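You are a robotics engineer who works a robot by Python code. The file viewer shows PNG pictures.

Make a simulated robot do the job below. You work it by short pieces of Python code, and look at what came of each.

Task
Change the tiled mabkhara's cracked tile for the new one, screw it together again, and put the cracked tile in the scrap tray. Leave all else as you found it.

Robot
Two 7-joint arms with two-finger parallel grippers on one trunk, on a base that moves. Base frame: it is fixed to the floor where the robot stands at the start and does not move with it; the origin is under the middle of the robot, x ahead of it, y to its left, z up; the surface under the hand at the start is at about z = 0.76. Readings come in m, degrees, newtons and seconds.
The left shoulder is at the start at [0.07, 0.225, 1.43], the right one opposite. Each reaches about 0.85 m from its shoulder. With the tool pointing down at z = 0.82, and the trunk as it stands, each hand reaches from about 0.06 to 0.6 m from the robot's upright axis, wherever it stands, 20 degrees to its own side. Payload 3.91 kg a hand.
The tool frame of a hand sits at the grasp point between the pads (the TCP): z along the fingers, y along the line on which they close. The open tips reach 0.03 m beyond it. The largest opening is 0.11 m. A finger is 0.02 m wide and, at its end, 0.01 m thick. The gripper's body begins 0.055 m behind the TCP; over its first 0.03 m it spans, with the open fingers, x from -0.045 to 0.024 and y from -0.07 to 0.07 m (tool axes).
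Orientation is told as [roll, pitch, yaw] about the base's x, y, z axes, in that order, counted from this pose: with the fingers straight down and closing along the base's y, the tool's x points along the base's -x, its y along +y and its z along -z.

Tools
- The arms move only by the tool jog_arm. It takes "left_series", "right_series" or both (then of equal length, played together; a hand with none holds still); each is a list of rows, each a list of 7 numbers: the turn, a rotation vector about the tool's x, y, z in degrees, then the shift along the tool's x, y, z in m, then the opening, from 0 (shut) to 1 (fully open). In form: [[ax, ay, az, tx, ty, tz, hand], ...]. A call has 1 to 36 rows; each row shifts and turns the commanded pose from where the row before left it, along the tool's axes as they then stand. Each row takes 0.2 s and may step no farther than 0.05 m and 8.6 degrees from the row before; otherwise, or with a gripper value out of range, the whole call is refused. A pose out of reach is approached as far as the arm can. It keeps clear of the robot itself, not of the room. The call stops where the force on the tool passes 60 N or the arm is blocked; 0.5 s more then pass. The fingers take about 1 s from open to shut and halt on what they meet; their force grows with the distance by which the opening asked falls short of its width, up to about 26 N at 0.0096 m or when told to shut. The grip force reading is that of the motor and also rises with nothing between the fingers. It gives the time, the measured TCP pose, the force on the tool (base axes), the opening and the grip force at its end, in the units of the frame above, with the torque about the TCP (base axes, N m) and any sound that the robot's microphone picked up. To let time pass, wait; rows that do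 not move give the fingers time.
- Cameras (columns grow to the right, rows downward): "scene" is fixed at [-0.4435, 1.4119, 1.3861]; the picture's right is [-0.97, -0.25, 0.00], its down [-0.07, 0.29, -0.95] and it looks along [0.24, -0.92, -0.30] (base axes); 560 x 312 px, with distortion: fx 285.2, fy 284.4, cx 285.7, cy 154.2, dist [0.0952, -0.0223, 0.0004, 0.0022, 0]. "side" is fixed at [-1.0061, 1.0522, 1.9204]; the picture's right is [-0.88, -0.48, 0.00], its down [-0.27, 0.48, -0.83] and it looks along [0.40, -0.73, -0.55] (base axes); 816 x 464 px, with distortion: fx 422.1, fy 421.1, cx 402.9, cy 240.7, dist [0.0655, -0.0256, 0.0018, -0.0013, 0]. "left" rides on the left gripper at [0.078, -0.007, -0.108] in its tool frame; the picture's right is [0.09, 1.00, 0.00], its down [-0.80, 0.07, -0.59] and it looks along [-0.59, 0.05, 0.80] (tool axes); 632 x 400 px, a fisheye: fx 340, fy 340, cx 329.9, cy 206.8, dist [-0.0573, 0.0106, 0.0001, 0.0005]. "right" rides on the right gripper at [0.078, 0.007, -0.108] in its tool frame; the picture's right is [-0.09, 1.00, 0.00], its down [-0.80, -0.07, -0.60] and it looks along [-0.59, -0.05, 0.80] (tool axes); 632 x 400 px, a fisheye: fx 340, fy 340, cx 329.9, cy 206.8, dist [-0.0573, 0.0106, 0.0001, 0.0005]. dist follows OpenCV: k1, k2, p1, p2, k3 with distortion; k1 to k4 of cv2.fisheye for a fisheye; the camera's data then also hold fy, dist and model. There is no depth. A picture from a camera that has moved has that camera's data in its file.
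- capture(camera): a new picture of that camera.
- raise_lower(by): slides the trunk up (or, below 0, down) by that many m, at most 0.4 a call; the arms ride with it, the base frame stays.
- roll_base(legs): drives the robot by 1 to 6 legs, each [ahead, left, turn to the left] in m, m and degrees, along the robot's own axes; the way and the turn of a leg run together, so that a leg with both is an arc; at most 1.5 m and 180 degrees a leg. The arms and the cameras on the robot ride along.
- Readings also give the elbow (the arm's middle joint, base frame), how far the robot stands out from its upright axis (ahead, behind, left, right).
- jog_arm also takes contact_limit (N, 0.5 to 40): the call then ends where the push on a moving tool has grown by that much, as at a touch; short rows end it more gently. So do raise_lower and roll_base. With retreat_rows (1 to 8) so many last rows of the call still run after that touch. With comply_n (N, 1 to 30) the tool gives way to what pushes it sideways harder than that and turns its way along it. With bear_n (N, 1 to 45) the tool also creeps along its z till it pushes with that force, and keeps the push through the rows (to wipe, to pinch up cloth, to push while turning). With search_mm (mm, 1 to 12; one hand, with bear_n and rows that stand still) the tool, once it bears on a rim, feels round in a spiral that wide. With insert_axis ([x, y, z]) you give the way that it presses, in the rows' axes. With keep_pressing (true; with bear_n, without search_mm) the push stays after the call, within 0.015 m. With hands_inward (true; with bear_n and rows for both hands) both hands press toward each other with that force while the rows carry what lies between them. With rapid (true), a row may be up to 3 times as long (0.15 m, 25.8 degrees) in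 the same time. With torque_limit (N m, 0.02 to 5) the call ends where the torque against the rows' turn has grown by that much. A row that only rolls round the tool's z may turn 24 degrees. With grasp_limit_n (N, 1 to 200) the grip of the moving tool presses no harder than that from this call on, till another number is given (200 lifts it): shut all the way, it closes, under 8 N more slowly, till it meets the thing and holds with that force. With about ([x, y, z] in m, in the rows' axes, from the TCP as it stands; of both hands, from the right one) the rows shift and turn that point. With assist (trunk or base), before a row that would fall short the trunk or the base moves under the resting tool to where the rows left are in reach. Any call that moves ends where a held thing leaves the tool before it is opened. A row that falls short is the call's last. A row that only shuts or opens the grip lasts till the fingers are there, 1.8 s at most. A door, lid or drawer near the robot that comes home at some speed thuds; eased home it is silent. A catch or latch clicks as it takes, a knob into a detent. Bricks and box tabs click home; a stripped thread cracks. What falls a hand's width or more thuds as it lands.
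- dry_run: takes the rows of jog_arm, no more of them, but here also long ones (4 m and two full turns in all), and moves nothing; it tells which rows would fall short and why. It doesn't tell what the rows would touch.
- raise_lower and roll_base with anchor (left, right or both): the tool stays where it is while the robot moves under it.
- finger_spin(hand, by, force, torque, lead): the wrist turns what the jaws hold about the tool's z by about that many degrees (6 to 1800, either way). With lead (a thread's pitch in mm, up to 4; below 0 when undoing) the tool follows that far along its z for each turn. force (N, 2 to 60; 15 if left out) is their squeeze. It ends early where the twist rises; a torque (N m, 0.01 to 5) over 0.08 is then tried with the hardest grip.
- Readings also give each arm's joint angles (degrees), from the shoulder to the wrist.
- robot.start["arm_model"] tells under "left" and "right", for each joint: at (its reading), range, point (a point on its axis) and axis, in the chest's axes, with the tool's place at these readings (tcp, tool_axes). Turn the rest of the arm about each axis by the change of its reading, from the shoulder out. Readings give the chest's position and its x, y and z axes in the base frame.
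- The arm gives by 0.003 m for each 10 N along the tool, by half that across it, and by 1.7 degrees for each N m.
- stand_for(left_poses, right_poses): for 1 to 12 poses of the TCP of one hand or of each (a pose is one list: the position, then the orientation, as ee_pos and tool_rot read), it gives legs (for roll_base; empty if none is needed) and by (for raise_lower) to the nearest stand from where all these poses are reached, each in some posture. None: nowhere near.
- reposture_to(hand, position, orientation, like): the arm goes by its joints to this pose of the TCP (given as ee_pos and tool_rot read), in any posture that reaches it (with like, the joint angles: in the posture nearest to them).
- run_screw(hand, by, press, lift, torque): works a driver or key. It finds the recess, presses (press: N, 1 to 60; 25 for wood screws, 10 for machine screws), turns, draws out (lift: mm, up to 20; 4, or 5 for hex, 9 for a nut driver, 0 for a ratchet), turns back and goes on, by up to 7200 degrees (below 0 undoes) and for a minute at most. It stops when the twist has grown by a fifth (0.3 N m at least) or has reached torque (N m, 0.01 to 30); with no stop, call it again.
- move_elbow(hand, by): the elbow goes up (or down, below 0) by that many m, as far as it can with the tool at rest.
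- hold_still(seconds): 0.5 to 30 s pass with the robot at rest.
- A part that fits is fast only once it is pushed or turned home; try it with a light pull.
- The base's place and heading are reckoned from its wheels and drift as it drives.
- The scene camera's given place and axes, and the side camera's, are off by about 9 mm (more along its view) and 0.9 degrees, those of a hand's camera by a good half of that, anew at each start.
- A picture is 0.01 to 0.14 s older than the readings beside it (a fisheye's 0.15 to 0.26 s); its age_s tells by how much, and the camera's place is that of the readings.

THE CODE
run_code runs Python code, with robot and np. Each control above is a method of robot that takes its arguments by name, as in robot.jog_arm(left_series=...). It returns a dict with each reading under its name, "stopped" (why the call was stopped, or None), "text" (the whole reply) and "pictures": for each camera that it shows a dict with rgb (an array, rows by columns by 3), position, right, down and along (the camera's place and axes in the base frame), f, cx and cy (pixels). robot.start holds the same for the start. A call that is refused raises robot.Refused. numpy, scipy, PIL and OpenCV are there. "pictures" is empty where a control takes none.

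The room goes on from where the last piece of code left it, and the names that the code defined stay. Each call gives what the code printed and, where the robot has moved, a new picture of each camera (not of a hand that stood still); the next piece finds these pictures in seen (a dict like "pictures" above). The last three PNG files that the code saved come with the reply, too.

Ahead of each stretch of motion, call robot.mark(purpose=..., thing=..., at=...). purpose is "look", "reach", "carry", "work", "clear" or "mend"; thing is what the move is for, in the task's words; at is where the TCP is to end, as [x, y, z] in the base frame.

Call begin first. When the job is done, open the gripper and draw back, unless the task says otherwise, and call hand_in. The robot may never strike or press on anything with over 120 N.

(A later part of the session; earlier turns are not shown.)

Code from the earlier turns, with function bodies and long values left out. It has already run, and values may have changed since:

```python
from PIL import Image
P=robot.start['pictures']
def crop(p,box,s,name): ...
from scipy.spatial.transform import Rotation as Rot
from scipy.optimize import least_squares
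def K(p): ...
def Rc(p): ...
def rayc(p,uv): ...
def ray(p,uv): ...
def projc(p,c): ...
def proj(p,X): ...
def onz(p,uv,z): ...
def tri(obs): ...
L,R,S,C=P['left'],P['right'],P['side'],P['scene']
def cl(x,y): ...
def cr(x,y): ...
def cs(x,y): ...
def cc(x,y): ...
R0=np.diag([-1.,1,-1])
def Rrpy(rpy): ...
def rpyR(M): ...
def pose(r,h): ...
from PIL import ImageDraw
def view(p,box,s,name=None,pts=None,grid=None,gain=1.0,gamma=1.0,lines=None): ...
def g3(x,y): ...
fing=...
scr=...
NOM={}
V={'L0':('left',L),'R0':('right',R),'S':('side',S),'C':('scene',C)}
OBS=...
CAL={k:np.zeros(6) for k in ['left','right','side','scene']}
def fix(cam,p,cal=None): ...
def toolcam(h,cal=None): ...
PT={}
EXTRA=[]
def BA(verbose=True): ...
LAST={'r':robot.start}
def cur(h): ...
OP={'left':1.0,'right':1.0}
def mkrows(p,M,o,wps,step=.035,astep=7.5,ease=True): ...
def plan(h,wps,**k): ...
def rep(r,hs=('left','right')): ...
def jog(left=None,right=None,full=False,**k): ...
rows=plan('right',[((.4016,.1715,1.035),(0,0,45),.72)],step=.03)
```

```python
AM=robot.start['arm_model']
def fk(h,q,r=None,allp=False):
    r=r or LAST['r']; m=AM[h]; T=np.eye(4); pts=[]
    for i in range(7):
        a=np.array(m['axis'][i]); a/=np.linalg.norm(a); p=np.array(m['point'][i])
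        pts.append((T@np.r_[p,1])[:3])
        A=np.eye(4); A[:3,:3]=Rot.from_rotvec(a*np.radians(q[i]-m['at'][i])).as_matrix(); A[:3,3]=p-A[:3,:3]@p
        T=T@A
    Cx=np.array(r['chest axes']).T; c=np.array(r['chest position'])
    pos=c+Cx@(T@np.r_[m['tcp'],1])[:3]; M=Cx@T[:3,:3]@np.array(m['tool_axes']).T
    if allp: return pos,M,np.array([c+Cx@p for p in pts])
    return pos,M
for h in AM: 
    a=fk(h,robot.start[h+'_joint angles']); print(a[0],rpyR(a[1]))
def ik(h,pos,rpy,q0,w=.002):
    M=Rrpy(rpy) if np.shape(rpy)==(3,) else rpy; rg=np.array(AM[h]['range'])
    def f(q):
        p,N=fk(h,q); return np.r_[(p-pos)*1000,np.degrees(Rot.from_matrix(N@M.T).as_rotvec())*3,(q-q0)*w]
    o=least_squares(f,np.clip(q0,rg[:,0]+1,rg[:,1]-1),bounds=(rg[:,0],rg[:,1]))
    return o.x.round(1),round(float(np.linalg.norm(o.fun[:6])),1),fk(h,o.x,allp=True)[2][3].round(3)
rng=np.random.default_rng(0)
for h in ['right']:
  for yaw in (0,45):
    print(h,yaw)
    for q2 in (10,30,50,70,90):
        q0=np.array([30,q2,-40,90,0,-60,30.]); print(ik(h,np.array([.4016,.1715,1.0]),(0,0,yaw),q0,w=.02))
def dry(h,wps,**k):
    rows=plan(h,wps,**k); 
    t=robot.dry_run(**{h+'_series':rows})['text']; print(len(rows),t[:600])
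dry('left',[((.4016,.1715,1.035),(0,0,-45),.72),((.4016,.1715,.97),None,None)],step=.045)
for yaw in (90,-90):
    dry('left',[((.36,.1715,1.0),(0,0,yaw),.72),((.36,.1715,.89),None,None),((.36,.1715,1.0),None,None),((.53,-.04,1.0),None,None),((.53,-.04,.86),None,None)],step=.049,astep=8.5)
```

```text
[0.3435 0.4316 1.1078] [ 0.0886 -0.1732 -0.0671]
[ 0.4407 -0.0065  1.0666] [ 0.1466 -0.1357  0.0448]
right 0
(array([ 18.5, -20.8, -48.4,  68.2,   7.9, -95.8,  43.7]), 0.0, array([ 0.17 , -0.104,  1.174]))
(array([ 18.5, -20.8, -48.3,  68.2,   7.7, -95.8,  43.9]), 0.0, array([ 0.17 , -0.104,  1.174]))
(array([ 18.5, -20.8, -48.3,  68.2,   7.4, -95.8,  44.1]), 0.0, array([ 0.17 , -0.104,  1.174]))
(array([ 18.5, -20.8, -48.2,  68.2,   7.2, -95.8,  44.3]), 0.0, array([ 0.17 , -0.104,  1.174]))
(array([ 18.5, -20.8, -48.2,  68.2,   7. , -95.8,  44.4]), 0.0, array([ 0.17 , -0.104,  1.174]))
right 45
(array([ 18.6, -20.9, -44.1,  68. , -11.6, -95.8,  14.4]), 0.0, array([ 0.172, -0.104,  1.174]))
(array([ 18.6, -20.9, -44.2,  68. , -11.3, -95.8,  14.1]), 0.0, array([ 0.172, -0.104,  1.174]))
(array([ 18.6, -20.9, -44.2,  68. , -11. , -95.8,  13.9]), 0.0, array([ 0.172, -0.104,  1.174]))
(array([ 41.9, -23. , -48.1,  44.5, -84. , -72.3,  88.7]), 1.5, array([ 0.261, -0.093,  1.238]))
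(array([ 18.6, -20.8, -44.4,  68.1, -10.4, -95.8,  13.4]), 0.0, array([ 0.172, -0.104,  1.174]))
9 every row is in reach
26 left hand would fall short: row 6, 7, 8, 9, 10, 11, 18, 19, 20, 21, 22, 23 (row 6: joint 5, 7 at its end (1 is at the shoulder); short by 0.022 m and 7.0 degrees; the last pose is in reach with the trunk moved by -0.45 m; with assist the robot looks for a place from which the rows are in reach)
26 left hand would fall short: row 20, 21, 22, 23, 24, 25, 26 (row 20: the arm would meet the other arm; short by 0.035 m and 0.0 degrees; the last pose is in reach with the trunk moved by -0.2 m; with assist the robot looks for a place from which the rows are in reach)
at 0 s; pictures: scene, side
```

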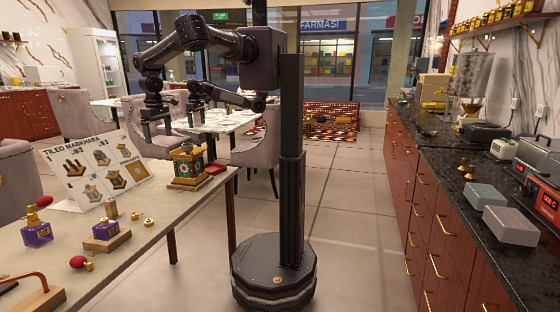

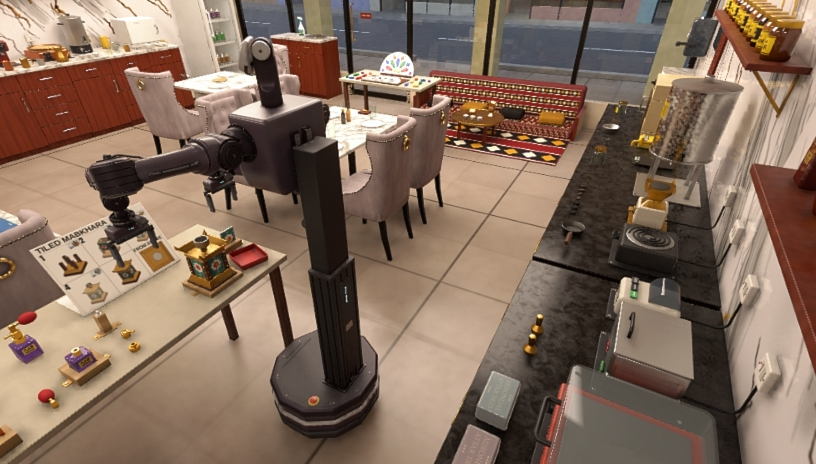

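```python
def iks(h,pos,rpy,n=40):
    rg=np.array(AM[h]['range']); M=Rrpy(rpy) if np.shape(rpy)==(3,) else rpy; out=[]
    for i in range(n):
        q0=rng.uniform(rg[:,0],rg[:,1])
        def f(q):
            p,N=fk(h,q); return np.r_[(p-pos)*1000,np.degrees(Rot.from_matrix(N@M.T).as_rotvec())*3,(q[1]-q0[1])*.05]
        o=least_squares(f,q0,bounds=(rg[:,0],rg[:,1]),max_nfev=60)
        if np.linalg.norm(o.fun[:6])<.5:
            mg=np.minimum(o.x-rg[:,0],rg[:,1]-o.x).min()
            out.append((o.x.round(0),fk(h,o.x,allp=True)[2][3].round(2),round(mg)))
    out.sort(key=lambda a:a[1][2]); return out
for yaw in (45,):
    for s in iks('right',np.array([.4016,.1715,1.035]),(0,0,yaw),50): print(yaw,*s)
```

```text
45 [  20.  -21.  -50.   72.   15. -101.   -6.] [ 0.18 -0.1   1.18] 2
45 [  20.  -21.  -50.   72.   15. -101.   -6.] [ 0.18 -0.1   1.18] 2
45 [  20.  -21.  -50.   72.   15. -101.   -6.] [ 0.18 -0.1   1.18] 2
45 [  20.  -21.  -50.   72.   15. -101.   -6.] [ 0.18 -0.1   1.18] 2
45 [  20.  -21.  -50.   72.   15. -101.   -6.] [ 0.18 -0.1   1.18] 2
45 [  20.  -21.  -50.   72.   15. -101.   -6.] [ 0.18 -0.1   1.18] 2
45 [ 68. -20. -89.  52. -84. -21. 116.] [ 0.33 -0.1   1.33] 0
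45 [ 68. -20. -89.  52. -84. -21. 116.] [ 0.33 -0.1   1.33] 0
45 [ 68. -20. -89.  52. -84. -21. 116.] [ 0.33 -0.1   1.33] 0
45 [ 68. -20. -89.  52. -84. -21. 116.] [ 0.33 -0.1   1.33] 0
45 [ 68. -20. -89.  52. -84. -21. 116.] [ 0.33 -0.1   1.33] 0
45 [ 68. -20. -89.  52. -84. -21. 116.] [ 0.33 -0.1   1.33] 0
45 [ 68. -20. -89.  52. -84. -21. 116.] [ 0.33 -0.1   1.33] 0
45 [ 68. -20. -89.  52. -84. -21. 116.] [ 0.33 -0.1   1.33] 0
45 [ 68. -20. -89.  52. -84. -21. 116.] [ 0.33 -0.1   1.33] 0
45 [ 68. -20. -89.  52. -84. -21. 116.] [ 0.33 -0.1   1.33] 0
45 [ 68. -20. -89.  52. -84. -21. 116.] [ 0.33 -0.1   1.33] 0
at 0 s; pictures: none, as the robot has not moved
```

```python
im=view(R,(520,175,632,345),8); im.rotate(180).save('a.png')
view(C,(38,125,158,215),11,'b.png')
view(S,(28,200,182,320),8,'c.png')
Sf=fix('side',S)
for n,uv in dict(far=(790/4-.5,190+137/4-.5),cardR=(718/4-.5,190+283/4-.5),cardL=(336/4-.5,190+503/4-.5),foot=(222/4-.5,190+445/4-.5),nozzle=(503/4,190+585/4),collar=(537/4,190+638/4),pillar=(430/4,190+565/4),pillar_tab=(468/4,190+538/4),edge=(500/4,190+735/4)).items(): print(n,onz(Sf,uv,.755))
```

```text
far [ 0.859  -0.1214  0.755 ]
cardR [0.6609 0.1403 0.755 ]
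cardL [0.6677 0.5497 0.755 ]
foot [0.8517 0.5519 0.755 ]
nozzle [0.4217 0.5451 0.755 ]
collar [0.3352 0.571  0.755 ]
pillar [0.5042 0.5597 0.755 ]
pillar_tab [0.5076 0.5226 0.755 ]
edge [0.2627 0.6509 0.755 ]
at 0 s; pictures: a.png, b.png, c.png
```

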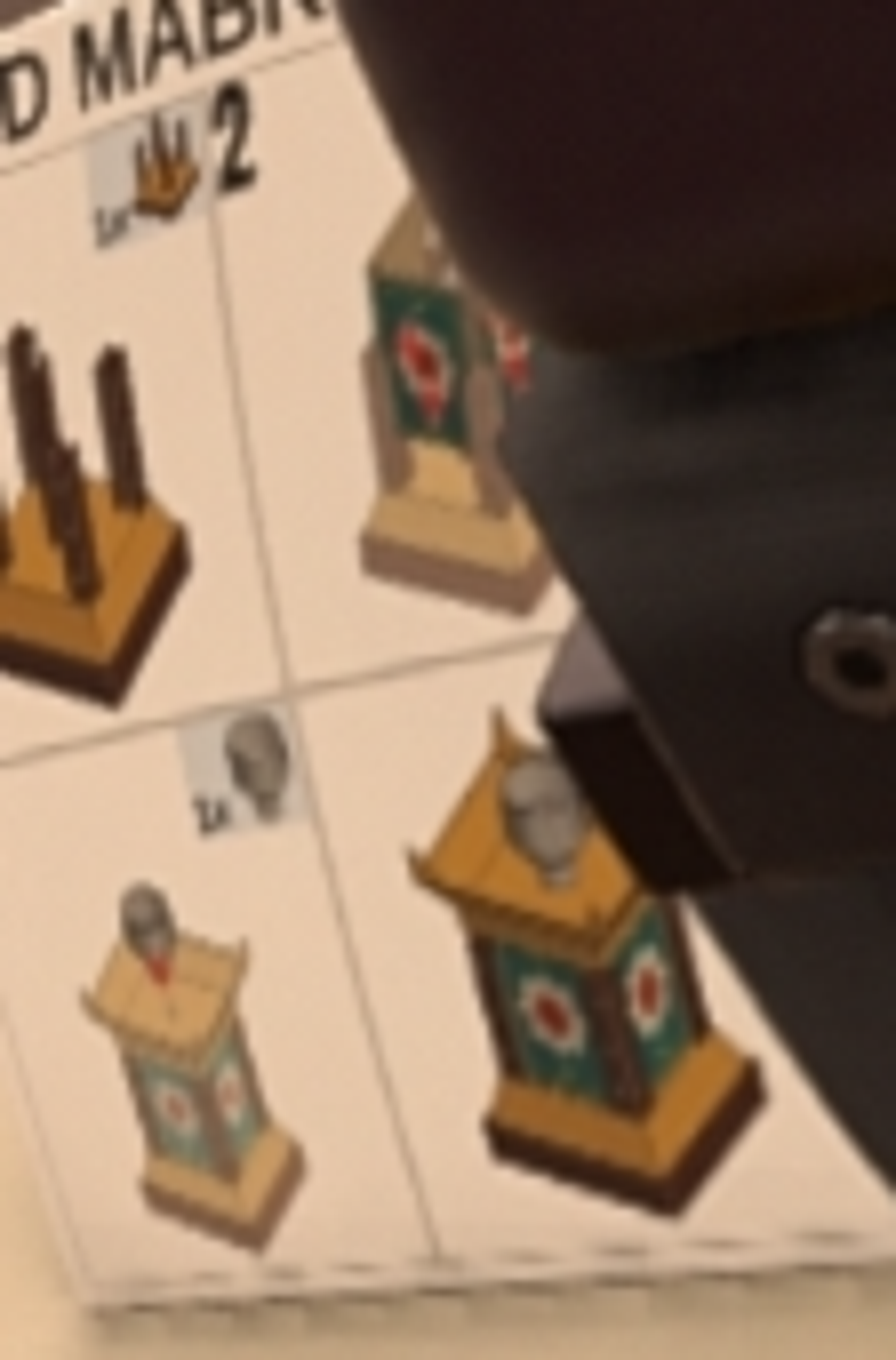

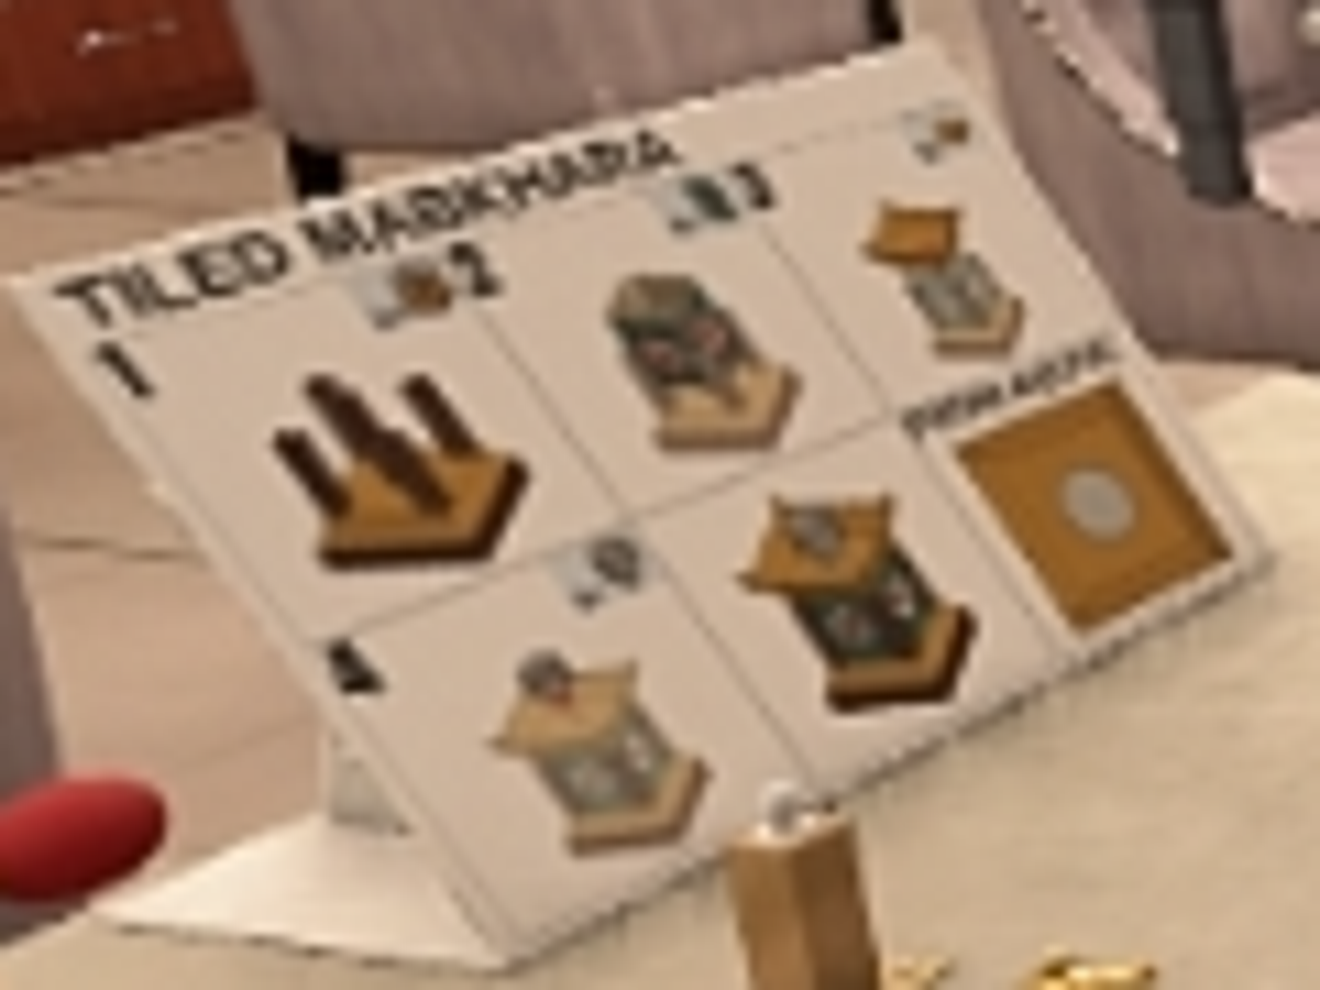

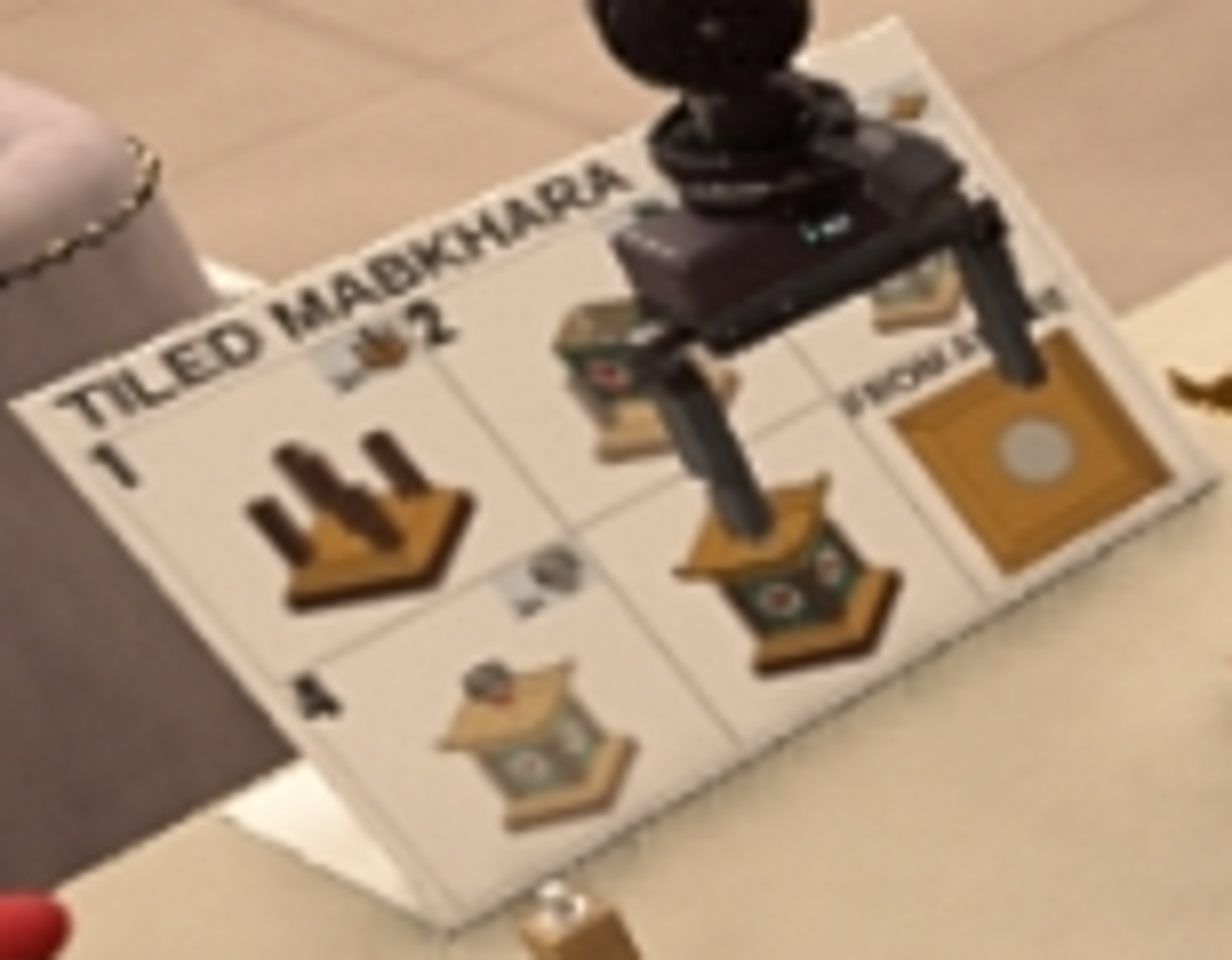

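```python
def dry(h,wps,**k):
    p,M=cur(h); rows=mkrows(p,M,OP[h],[tuple(w[:3])+(1,) for w in wps])[0]
    t=robot.dry_run(**{h+'_series':rows})['text']; print(h,len(rows),t[:700])
for d in (.2,.25):
    print('d',d)
    dry('right',[((.444,-.0065-d,1.064),None,None),((.357,.1715-d,1.03),(0,0,90),.3),((.357,.1715-d,.88),None,None),((.357,.1715-d,1.03),None,None),((.40,-.02-d,.95),None,None),((.36,-.02-d,.82),Rot.from_euler('y',-48,degrees=True).as_matrix()@Rrpy((0,0,90)),None),((.53,-.04-d,.95),(0,0,86),None),((.53,-.04-d,.85),None,None)])
    p,M=cur('left')
    lw=[((.345,.433-d,1.105),None,None,1),((.4016,.1715-d,1.03),(0,0,-30),.7,1),((.4016,.1715-d,.97),None,None,1),((.4016,.1715-d,1.03),None,None,1),((.45,.36-d,1.0),None,None,1),((.45,.36-d,.81),None,None,1),((.41,.27-d,1.0),(-35,0,0),None,1),((.40,.24-d,.94),(-35,0,0),None,1),((.40,.42-d,1.03),(-35,0,0),None,1)]
    rp,rM=cur('right')
    rw=[((.444,-.0065-d,1.064),None,None,1)]*len(lw)
    print(robot.dry_run(left_series=mkrows(p,M,1,lw)[0],right_series=mkrows(rp,rM,1,rw)[0])['text'])
```

```text
d 0.2
right 8 right hand would fall short: row 1, 2, 3, 4, 5, 6 (row 1: the arm would meet the robot's body; short by 0.189 m and 0.0 degrees; another posture of the arm reaches the last pose; with assist the robot looks for a place from which the rows are in reach)
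left hand would fall short: row 2 (row 2: the arm would meet the other arm; short by 0.071 m and 8.0 degrees; another posture of the arm reaches the last pose; with assist the robot looks for a place from which the rows are in reach)
right hand would fall short: row 1, 2 (row 1: the arm would meet the robot's body; short by 0.189 m and 0.0 degrees; another posture of the arm reaches the last pose; with assist the robot looks for a place from which the rows are in reach)
d 0.25
right 8 right hand would fall short: row 1, 2, 3, 4, 5, 6, 7, 8 (row 1: the arm would meet the robot's body; short by 0.238 m and 0.0 degrees; another posture of the arm reaches the last pose; with assist the robot looks for a place from which the rows are in reach)
left hand would fall short: row 2 (row 2: the arm would meet the other arm; short by 0.123 m and 13.0 degrees; another posture of the arm reaches the last pose; with assist the robot looks for a place from which the rows are in reach)
right hand would fall short: row 1, 2 (row 1: the arm would meet the robot's body; short by 0.238 m and 0.0 degrees; another posture of the arm reaches the last pose; with assist the robot looks for a place from which the rows are in reach)
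at 0 s; pictures: scene, side
```

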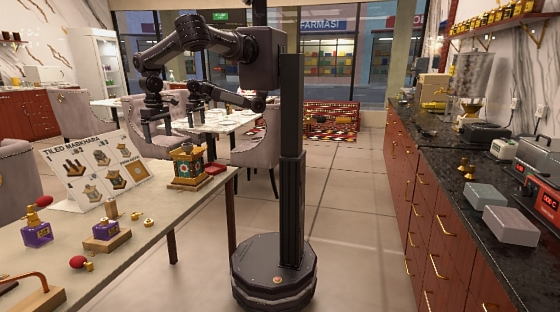

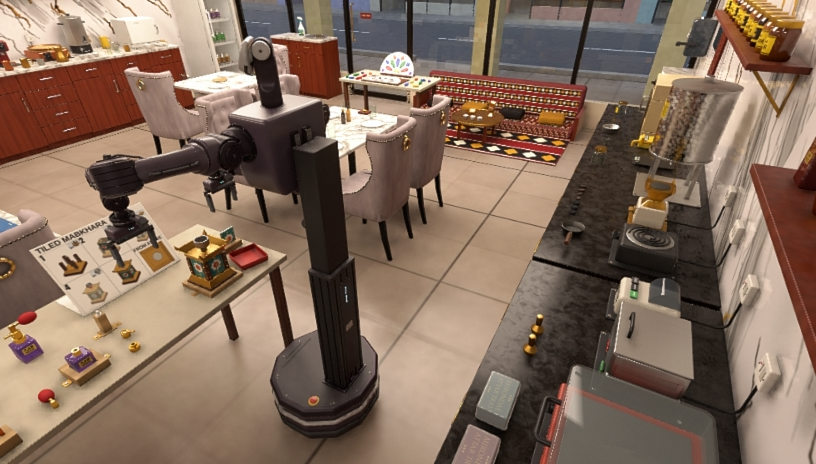

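```python
p,M=cur('right')
for dv in [(.05,0,0),(-.05,0,0),(0,-.05,0),(0,.03,0),(0,0,.05),(0,0,-.05),(.05,-.05,0),(.05,-.1,0.0),(.08,-.2,0)]:
    rows=plan('right',[(p+dv,None,None)],step=.02)
    print(dv,robot.dry_run(right_series=rows)['text'][:250])
for s in iks('right',np.array([.444,-.25,1.064]),(0,0,90),40): print(*s)
```

```text
(0.05, 0, 0) right hand would fall short: row 1, 2, 3 (row 1: the arm would meet the robot's body; short by 0.003 m and 0.0 degrees; another posture of the arm reaches the last pose; with assist the robot looks for a place from which the rows are in reach)
(-0.05, 0, 0) every row is in reach
(0, -0.05, 0) right hand would fall short: row 2, 3 (row 2: the arm would meet the robot's body; short by 0.016 m and 0.0 degrees; another posture of the arm reaches the last pose; with assist the robot looks for a place from which the rows are in reach)
(0, 0.03, 0) right hand would fall short: row 2 (row 2: the arm would meet the robot's body; short by 0.015 m and 0.0 degrees; another posture of the arm reaches the last pose; with assist the robot looks for a place from which the rows are in reach)
(0, 0, 0.05) right hand would fall short: row 2, 3 (row 2: the arm would meet the robot's body; short by 0.017 m and 0.0 degrees; another posture of the arm reaches the last pose; with assist the robot looks for a place from which the rows are in reach)
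(0, 0, -0.05) every row is in reach
(0.05, -0.05, 0) right hand would fall short: row 2, 3, 4 (row 2: the arm would meet the robot's body; short by 0.016 m and 0.0 degrees; another posture of the arm reaches the last pose; with assist the robot looks for a place from which the rows are in reach)
(0.05, -0.1, 0.0) right hand would fall short: row 1, 2, 3, 4, 5, 6 (row 1: the arm would meet the robot's body; short by 0.008 m and 0.0 degrees; another posture of the arm reaches the last pose; with assist the robot looks for a place from which the rows are in reac
(0.08, -0.2, 0) right hand would fall short: row 1, 2, 3, 4, 5, 6, 7, 8, 9, 10, 11 (row 1: the arm would meet the robot's body; short by 0.009 m and 0.0 degrees; another posture of the arm reaches the last pose; with assist the robot looks for a place from which the
[   5.   13.  -10.  109.   34. -115. -112.] [ 0.11 -0.29  1.14] 0
[   5.   13.  -10.  109.   34. -115. -112.] [ 0.11 -0.29  1.14] 0
[   4.    8.   -5.  109.   21. -114. -105.] [ 0.11 -0.27  1.14] 1
[ 68.  54. -80. 101. -84. -14.  45.] [ 0.25 -0.46  1.36] 0
[ 68.  54. -80. 101. -84. -14.  45.] [ 0.25 -0.46  1.36] 0
[ 75.  54. -90. 102. -80. -11.  47.] [ 0.25 -0.46  1.38] 4
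[ 75.  54. -90. 102. -80. -11.  47.] [ 0.25 -0.46  1.38] 4
[ 75.  54. -90. 102. -80. -11.  47.] [ 0.25 -0.46  1.38] 4
[ 75.  54. -90. 102. -80. -11.  47.] [ 0.25 -0.46  1.38] 4
[ 75.  54. -90. 102. -80. -11.  47.] [ 0.25 -0.46  1.38] 4
[ 75.  54. -90. 102. -80. -11.  47.] [ 0.25 -0.46  1.38] 4
[ 75.  54. -90. 102. -80. -11.  47.] [ 0.25 -0.46  1.38] 4
[ 75.  54. -90. 102. -80. -11.  47.] [ 0.25 -0.46  1.38] 4
[ 101.   50. -124.  105.  -63.    0.   53.] [ 0.28 -0.44  1.46] 21
[ 103.   48. -128.  105.  -61.    1.   54.] [ 0.28 -0.44  1.47] 19
[-66. 139.  36. 107. -49.   7.  60.] [ 0.29 -0.41  1.51] 0
[-66. 139.  36. 107. -49.   7.  60.] [ 0.29 -0.41  1.51] 0
[-66. 139.  36. 107. -49.   7.  60.] [ 0.29 -0.41  1.51] 0
[-66. 139.  36. 107. -49.   7.  60.] [ 0.29 -0.41  1.51] 0
[ 116.   39. -147.  107.  -47.    8.   61.] [ 0.29 -0.4   1.52] 0
[ 116.   39. -147.  107.  -47.    8.   61.] [ 0.29 -0.4   1.52] 0
at 0 s; pictures: scene, side
```

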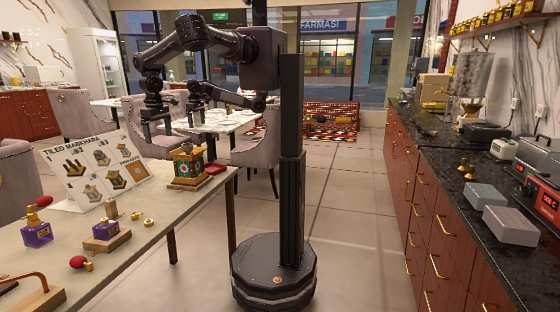

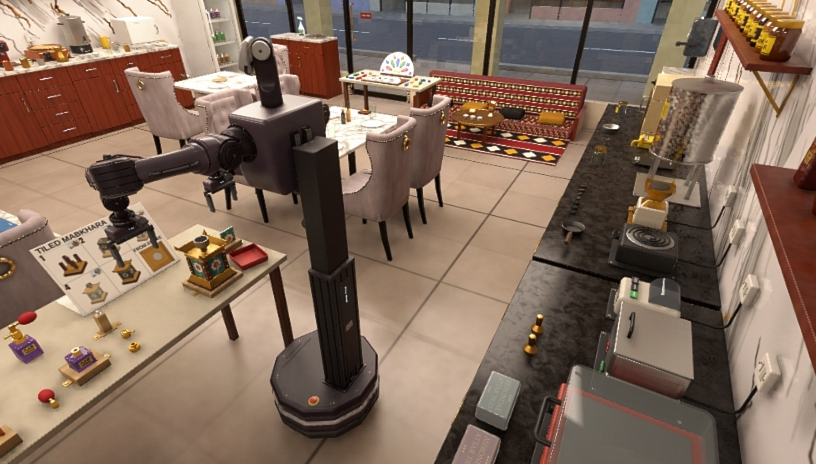

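```python
def dry(h,wps,step=.05,astep=15,show=True):
    p,M=cur(h); rows=mkrows(p,M,OP[h],wps,step=step,astep=astep)[0]
    if len(rows)>36: print('too many',len(rows)); return
    t=robot.dry_run(**{h+'_series':rows})['text']
    if show: print(h,len(rows),t[:400])
    return t
TILT=lambda a,yaw=90: Rot.from_euler('y',a,degrees=True).as_matrix()@Rrpy((0,0,yaw))
for yaw in (90,-90):
    print(yaw)
    dry('right',[((.444,-.0065,1.064),(0,0,yaw),None)],astep=8)
    dry('right',[((.42,-.03,1.02),(0,0,yaw/3),None),((.42,-.25,1.0),(0,0,yaw),None)])
for d in (.2,.25):
  for yaw in (90,-90):
    print('d',d,yaw)
    dry('right',[((.42,-.03,1.02),(0,0,yaw/3),None),((.357,.1715-d,1.0),(0,0,yaw),.3),((.357,.1715-d,.88),None,None),((.357,.1715-d,1.0),None,None),((.40,-.02-d,.95),None,None),((.36,-.02-d,.82),TILT(-48,yaw),None),((.53,-.04-d,.95),(0,0,yaw-4),None),((.53,-.04-d,.85),None,None)],step=.06,astep=20)
```

```text
90
right 12 right hand would fall short: row 1, 2, 3, 4, 5, 6, 7, 8, 9, 10, 11, 12 (row 1: the arm would meet the robot's body; short by 0.0 m and 7.0 degrees; another posture of the arm reaches the last pose; with assist the robot looks for a place from which the rows are in reach)
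right 8 right hand would fall short: row 1, 2, 3, 4, 5, 6, 7, 8 (row 1: the arm would meet the robot's body; short by 0.017 m and 9.0 degrees; another posture of the arm reaches the last pose; with assist the robot looks for a place from which the rows are in reach)
-90
right 12 every row is in reach
right 8 every row is in reach
d 0.2 90
right 23 right hand would fall short: row 1, 2, 3, 4, 5, 6, 7, 8, 9, 10, 11, 12, 13, 14, 15, 16, 17 (row 1: the arm would meet the robot's body; short by 0.027 m and 15.0 degrees; another posture of the arm reaches the last pose; with assist the robot looks for a place from which the rows are in reach)
d 0.2 -90
right 23 every row is in reach
d 0.25 90
right 23 right hand would fall short: row 1, 2, 3, 4, 5, 6, 7, 8, 9, 10, 11, 12, 13, 14, 15, 16, 17 (row 1: the arm would meet the robot's body; short by 0.027 m and 15.0 degrees; another posture of the arm reaches the last pose; with assist the robot looks for a place from which the rows are in reach)
d 0.25 -90
right 23 every row is in reach
at 0 s; pictures: scene, side
```

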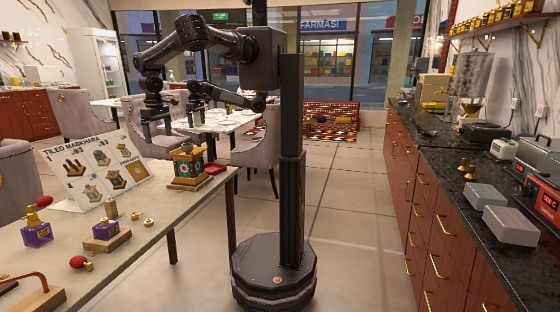

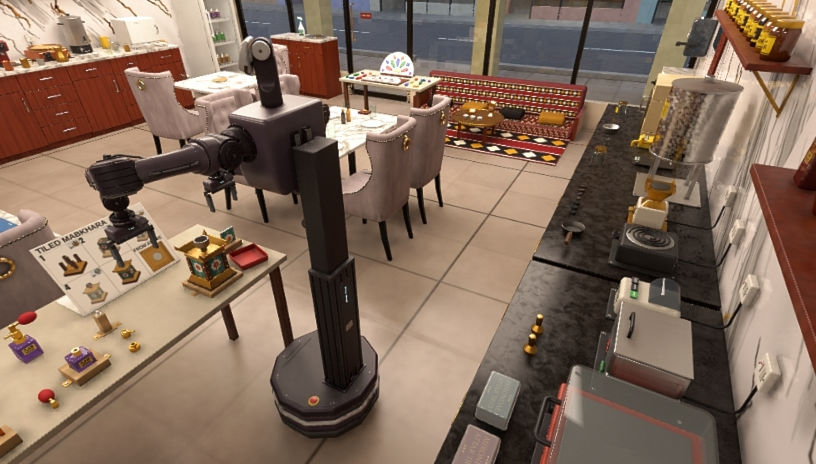

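```python
yaw=-90
for d in (0,.05,.1,.15):
    print('d',d)
    dry('right',[((.43,-.0065,1.04),(0,0,-45),None),((.357,.1715-d,1.01),(0,0,yaw),.3),((.357,.1715-d,.88),None,None),((.357,.1715-d,1.0),None,None),((.40,-.02-d,.95),None,None),((.36,-.02-d,.82),TILT(-48,yaw),None),((.53,-.04-d,.95),(0,0,yaw-4),None),((.53,-.04-d,.85),None,None)],step=.06,astep=20)
for d in (.12,.16,.2):
    p,M=cur('left')
    lw=[((.345,.433-d,1.105),None,None,3),((.4016,.1715-d,1.03),(0,0,-30),.7,5),((.4016,.1715-d,.97),None,None,1),((.4016,.1715-d,1.03),None,None,1),((.45,.36-d,1.0),None,None,3),((.45,.36-d,.81),None,None,3),((.41,.27-d,1.0),(35,0,0),None,4),((.40,.24-d,.94),(35,0,0),None,1),((.40,.42-d,1.03),(35,0,0),None,3)]
    lr=mkrows(p,M,1,lw)[0]
    rp,rM=cur('right')
    rr=mkrows(rp,rM,1,[((.444,-.02,1.05),(0,0,-45),None,1),((.444,-.06-d,1.04),(0,0,-90),None,2)])[0]
    rr+=[[0]*6+[1]]*(len(lr)-len(rr))
    print(d,robot.dry_run(left_series=lr,right_series=rr)['text'])
print(Rrpy((35,0,0))[:,2])
```

```text
d 0
right 25 right hand would fall short: row 6, 7, 8, 9, 10, 11, 12, 13, 14, 23 (row 6: the arm would meet the robot's body; short by 0.046 m and 11.0 degrees; another posture of the arm reaches the last pose; with assist the robot looks for a place from which the rows are in reach)
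d 0.05
right 24 right hand would fall short: row 6, 7, 8, 9, 10, 11 (row 6: the arm would meet the robot's body; short by 0.025 m and 7.0 degrees; another posture of the arm reaches the last pose; with assist the robot looks for a place from which the rows are in reach)
d 0.1
right 24 every row is in reach
d 0.15
right 24 every row is in reach
0.12 left hand would fall short: row 20, 21, 22 (row 20: joint 5, 7 at its end (1 is at the shoulder); short by 0.011 m and 2.0 degrees; another posture of the arm reaches the last pose; with assist the robot looks for a place from which the rows are in reach)
0.16 left hand would fall short: row 20, 21, 22, 23, 24 (row 20: joint 5, 7 at its end (1 is at the shoulder); short by 0.016 m and 3.0 degrees; another posture of the arm reaches the last pose; with assist the robot looks for a place from which the rows are in reach)
0.2 left hand would fall short: row 20, 21, 22, 23, 24 (row 20: joint 5, 7 at its end (1 is at the shoulder); short by 0.017 m and 3.0 degrees; the last pose is in reach with the trunk moved by -0.2 m; with assist the robot looks for a place from which the rows are in reach)
[ 0.      0.5736 -0.8192]
at 0 s; pictures: scene, side
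```

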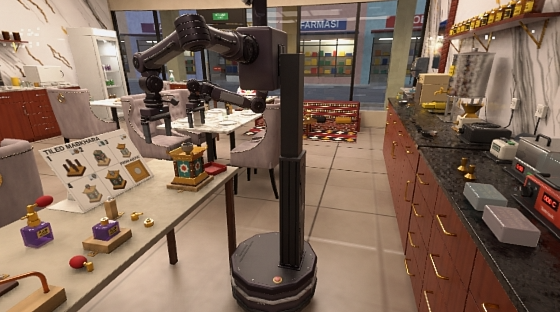

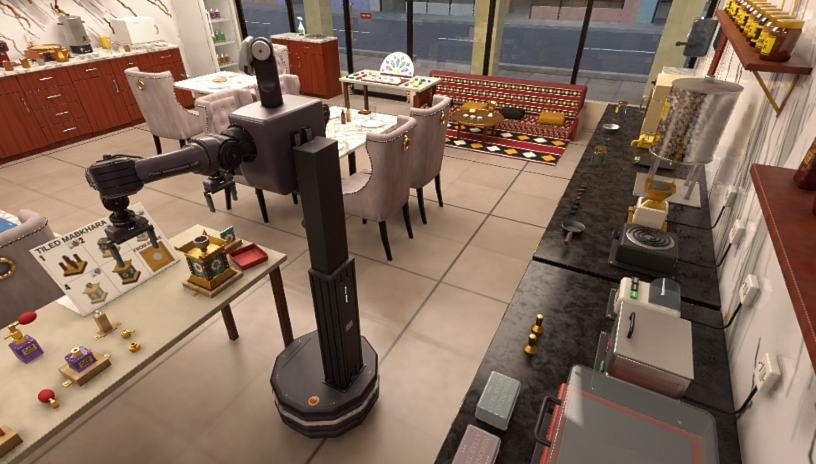

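```python
lr=plan('left',[((.4016,.1715,1.04),(0,0,-40),.72,12)])
rr=plan('right',[((.45,-.12,1.03),(0,0,-90),.3,12)])
t=robot.dry_run(left_series=lr,right_series=rr)['text']; print(t)
if 'every row' in t and 'short' not in t:
    robot.mark(purpose='reach',thing="mabkhara's cup",at=[.4016,.1715,1.04])
    r=jog(lr,rr,full=True)
```

```text
every row is in reach
t: 3.6
left_ee_pos: [0.4009, 0.1703, 1.0409]
left_tool_rot: [0.1, 0.2, -40.0]
left_force: [-0.1, 0.5, -1.0]
left_torque: [0.02, 0.01, 0.01]
left_finger_gap: 0.079
left_finger_force: 0.0
left_joint angles: [75.5, 45.3, -97.3, 109.4, -76.6, -15.7, 113.1]
left_elbow: [0.2869, 0.4238, 1.3745]
right_ee_pos: [0.4503, -0.1196, 1.0297]
right_tool_rot: [-0.1, 0.1, -90.0]
right_force: [-0.3, -0.3, 0.2]
right_torque: [0.0, 0.0, 0.0]
right_finger_gap: 0.0331
right_finger_force: 0.2
right_joint angles: [8.0, 6.5, -27.2, 102.0, 31.0, -108.6, 86.8]
right_elbow: [0.1304, -0.2505, 1.137]
left joints allow a turn about the tool's z of: [300.0, -60.0]
right joints allow a turn about the tool's z of: [100.0, -70.0]
trunk travel left (down, up): [-0.925, 0.015]
robot x, y, heading: [-0.001, -0.0019, 0.1]
stands out: [0.506, 0.265, 0.493, 0.313]
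chest position: [0.0055, 0.0011, 1.4323]
chest axes: [[1.0, 0.0, -0.0037], [0.0, 1.0, -0.0006], [0.0037, 0.0006, 1.0]]
at 4 s; pictures: scene, right, left, side
```

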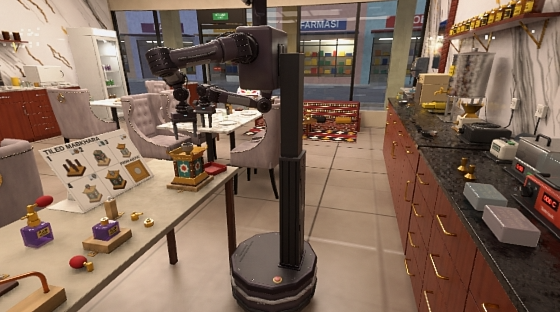

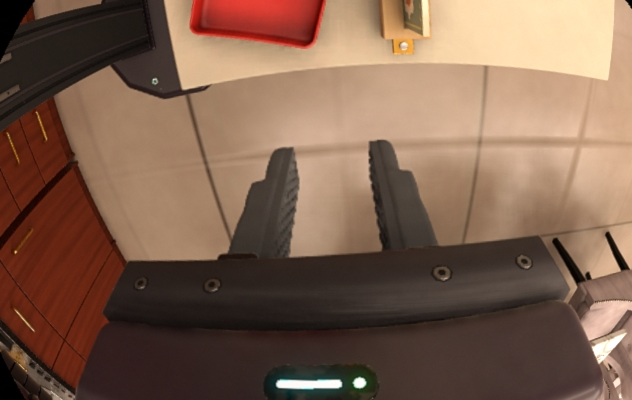

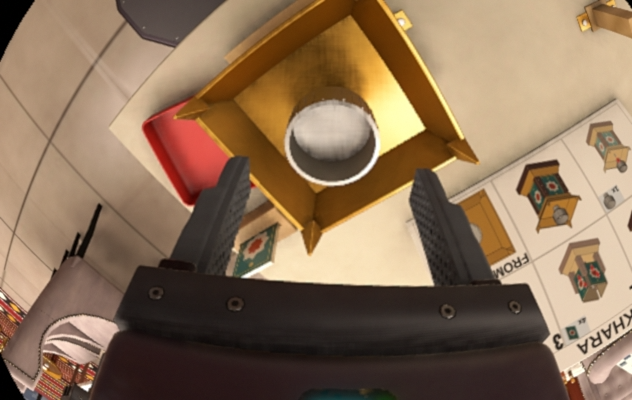

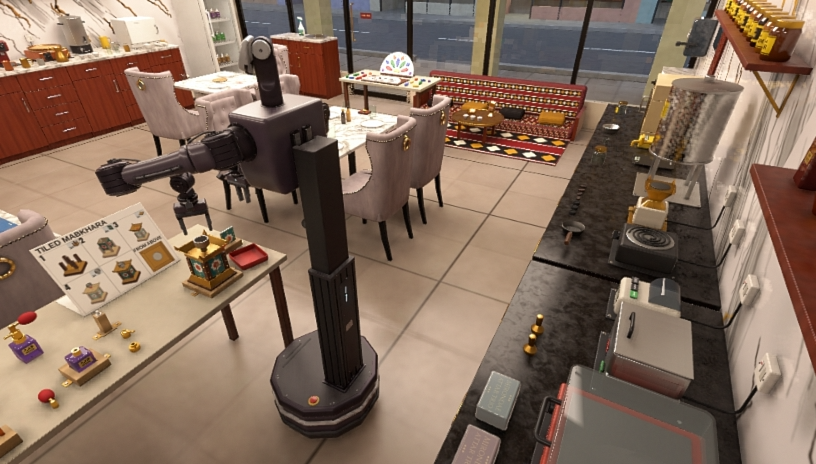

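```python
L1,R1=seen['left'],seen['right']; r1=r
for h,c in(('left',L1),('right',R1)):
    p,M=pose(r,h); print(h,M.T@(c['position']-p),np.degrees(Rot.from_matrix(NOM[h][1].T@M.T@Rc(c)).as_rotvec()))
view(L1,(100,0,340,270),5,'a.png',grid=20,gamma=.8)
view(L1,(280,0,520,270),5,'b.png',grid=20,gamma=.8)
view(R1,(150,0,450,210),5,'c.png',grid=20,gamma=.8)
```

```text
left [ 0.0776 -0.0067 -0.1064] [-0.0352  0.0952 -0.181 ]
right [ 0.077   0.0074 -0.1098] [ 0.0095 -0.0012 -0.0937]
at 4 s; pictures: a.png, b.png, c.png
```

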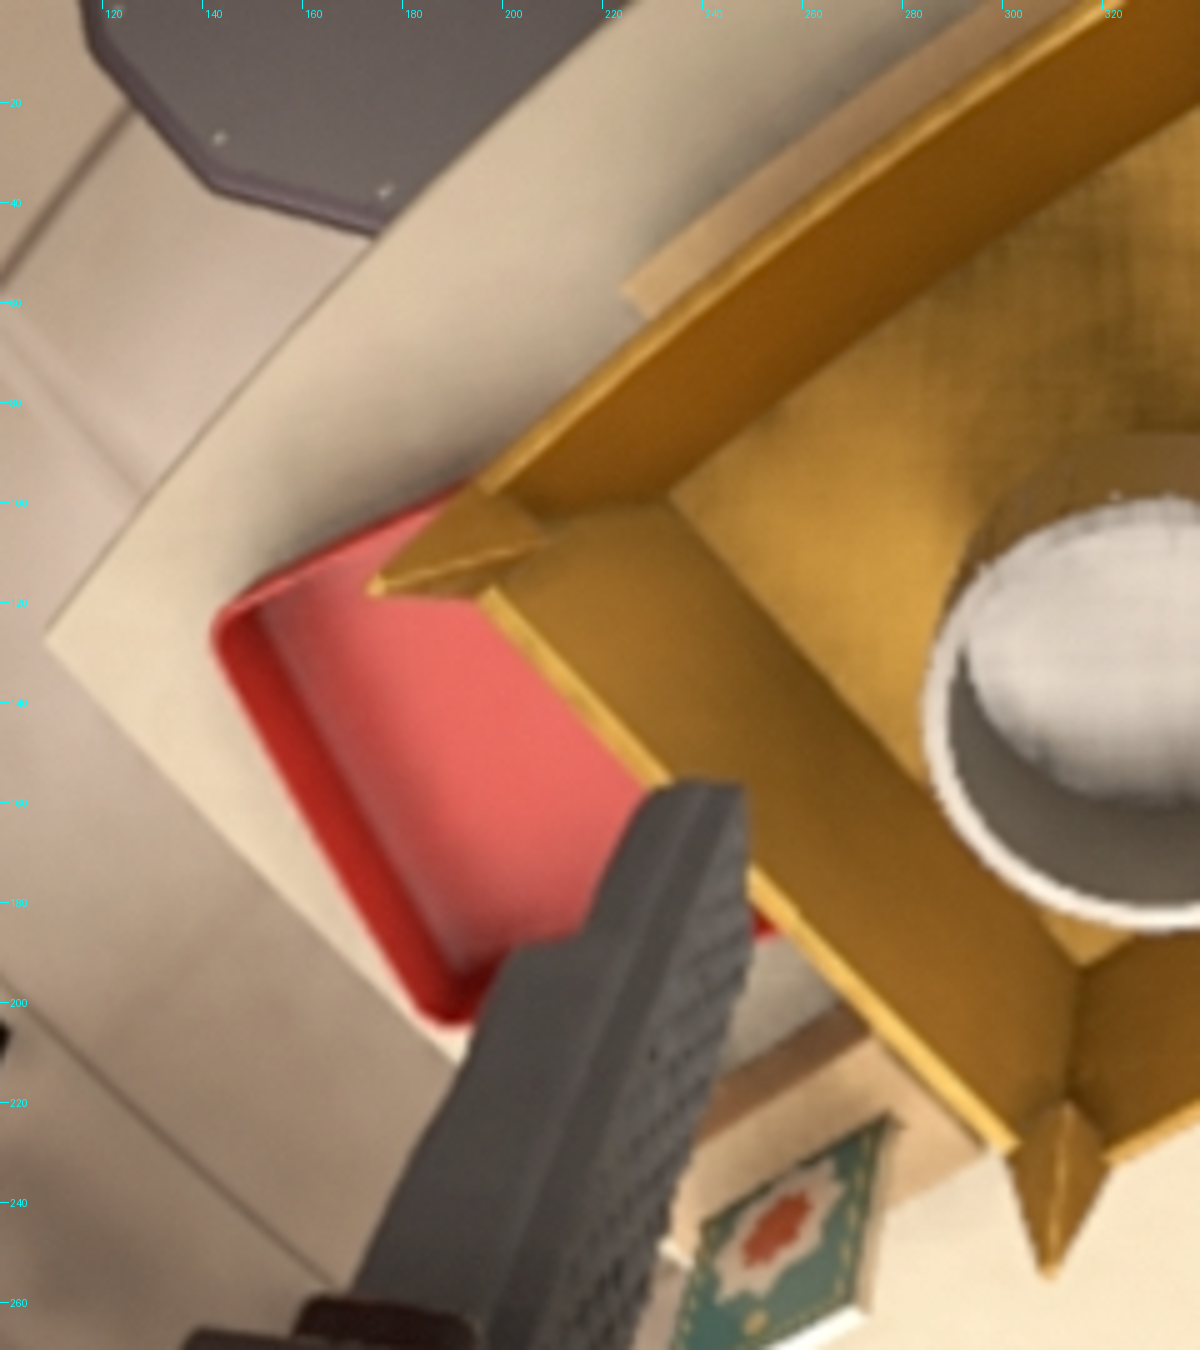

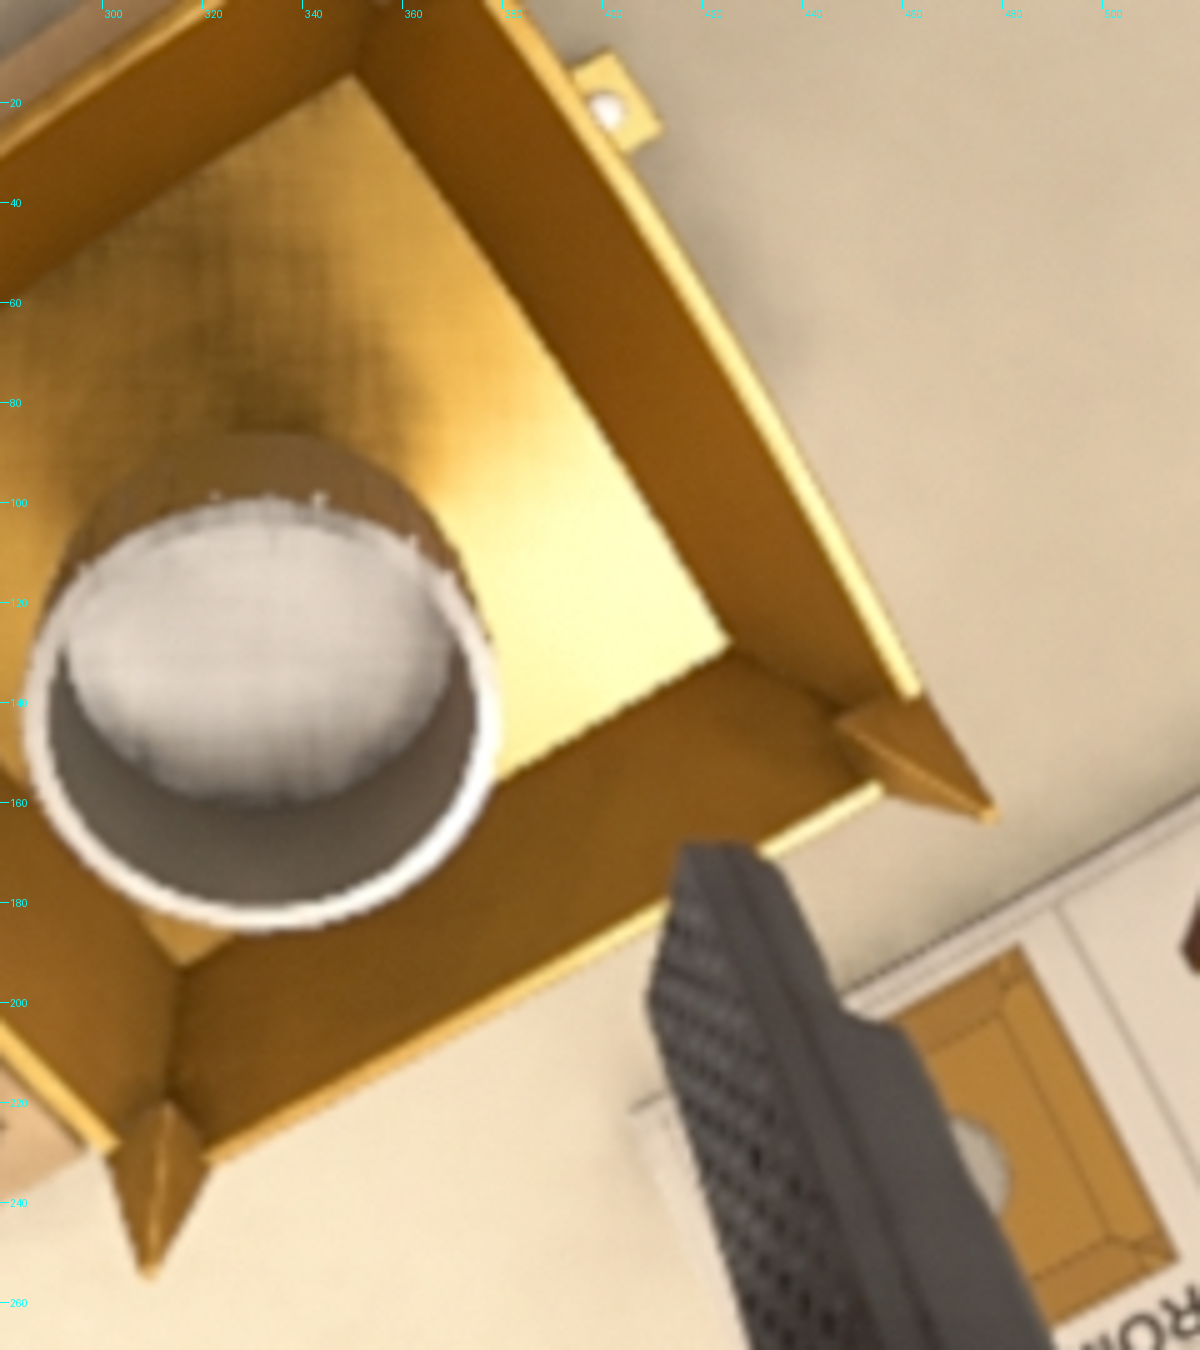

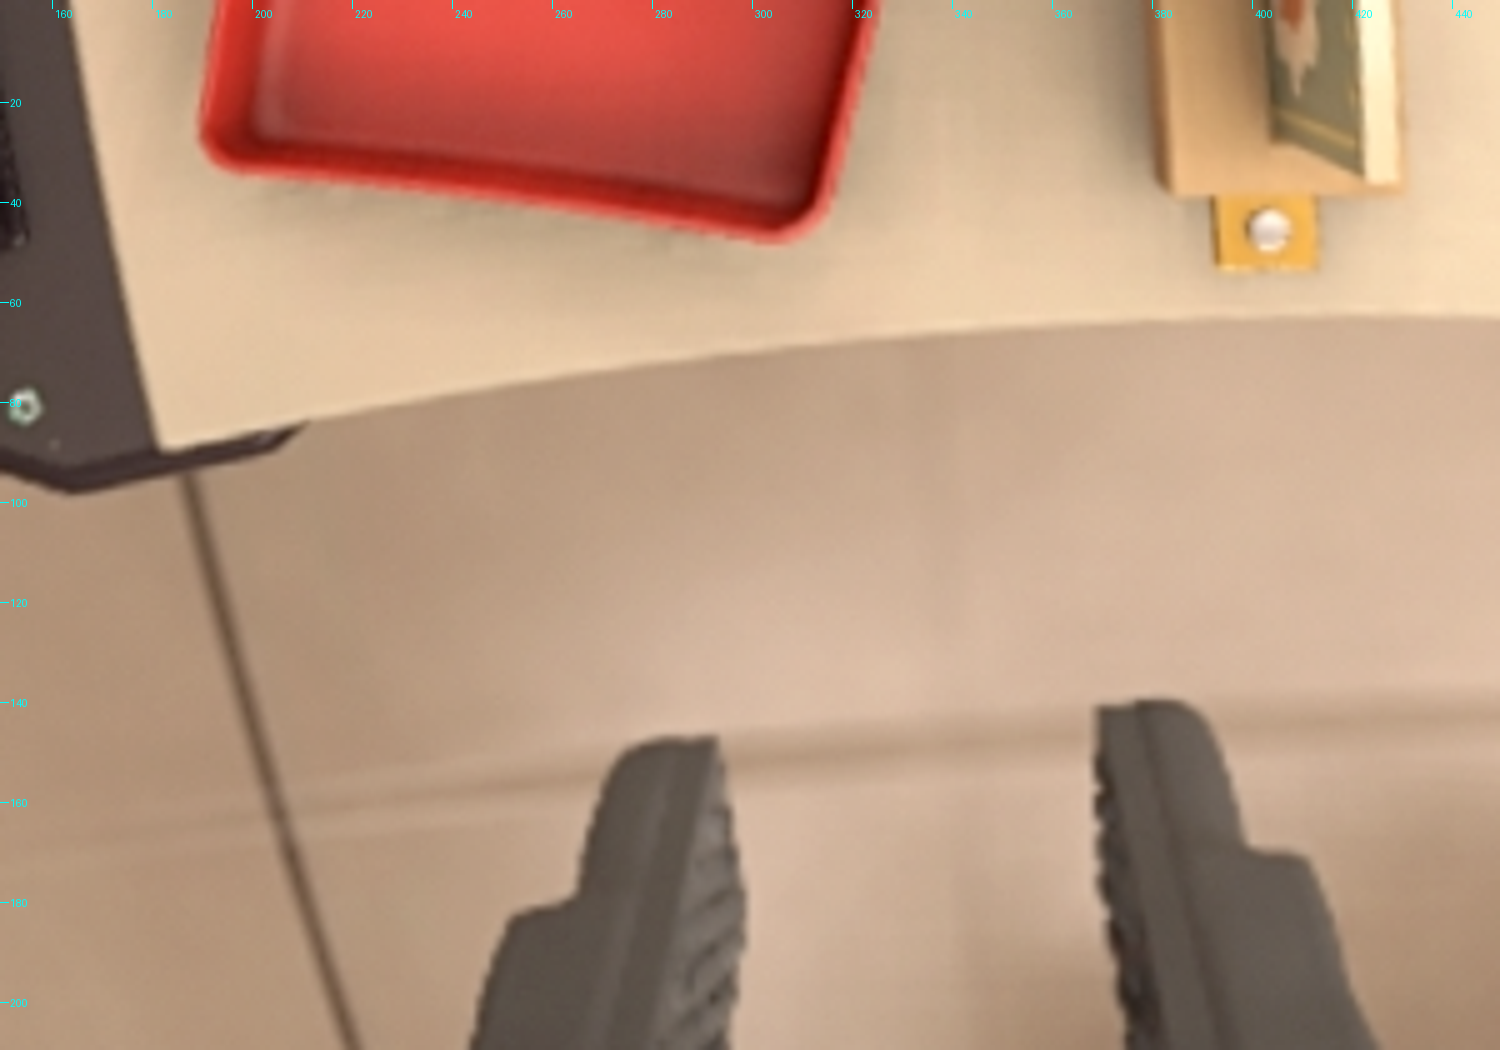

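```python
c=robot.capture(camera='left'); print(c.keys()); print(c['text']); print(c['pictures']['left']['position'],L1['position'], r['pictures'].keys())
if 'left' in r['pictures']: print(r['pictures']['left']['position'])
```

```text
dict_keys(['stopped', 'text', 'taken', 'pictures'])
taken
[0.3373 0.2147 1.1476] [0.3373 0.2147 1.1476] dict_keys([])
at 4 s; pictures: none, as the robot has not moved
```

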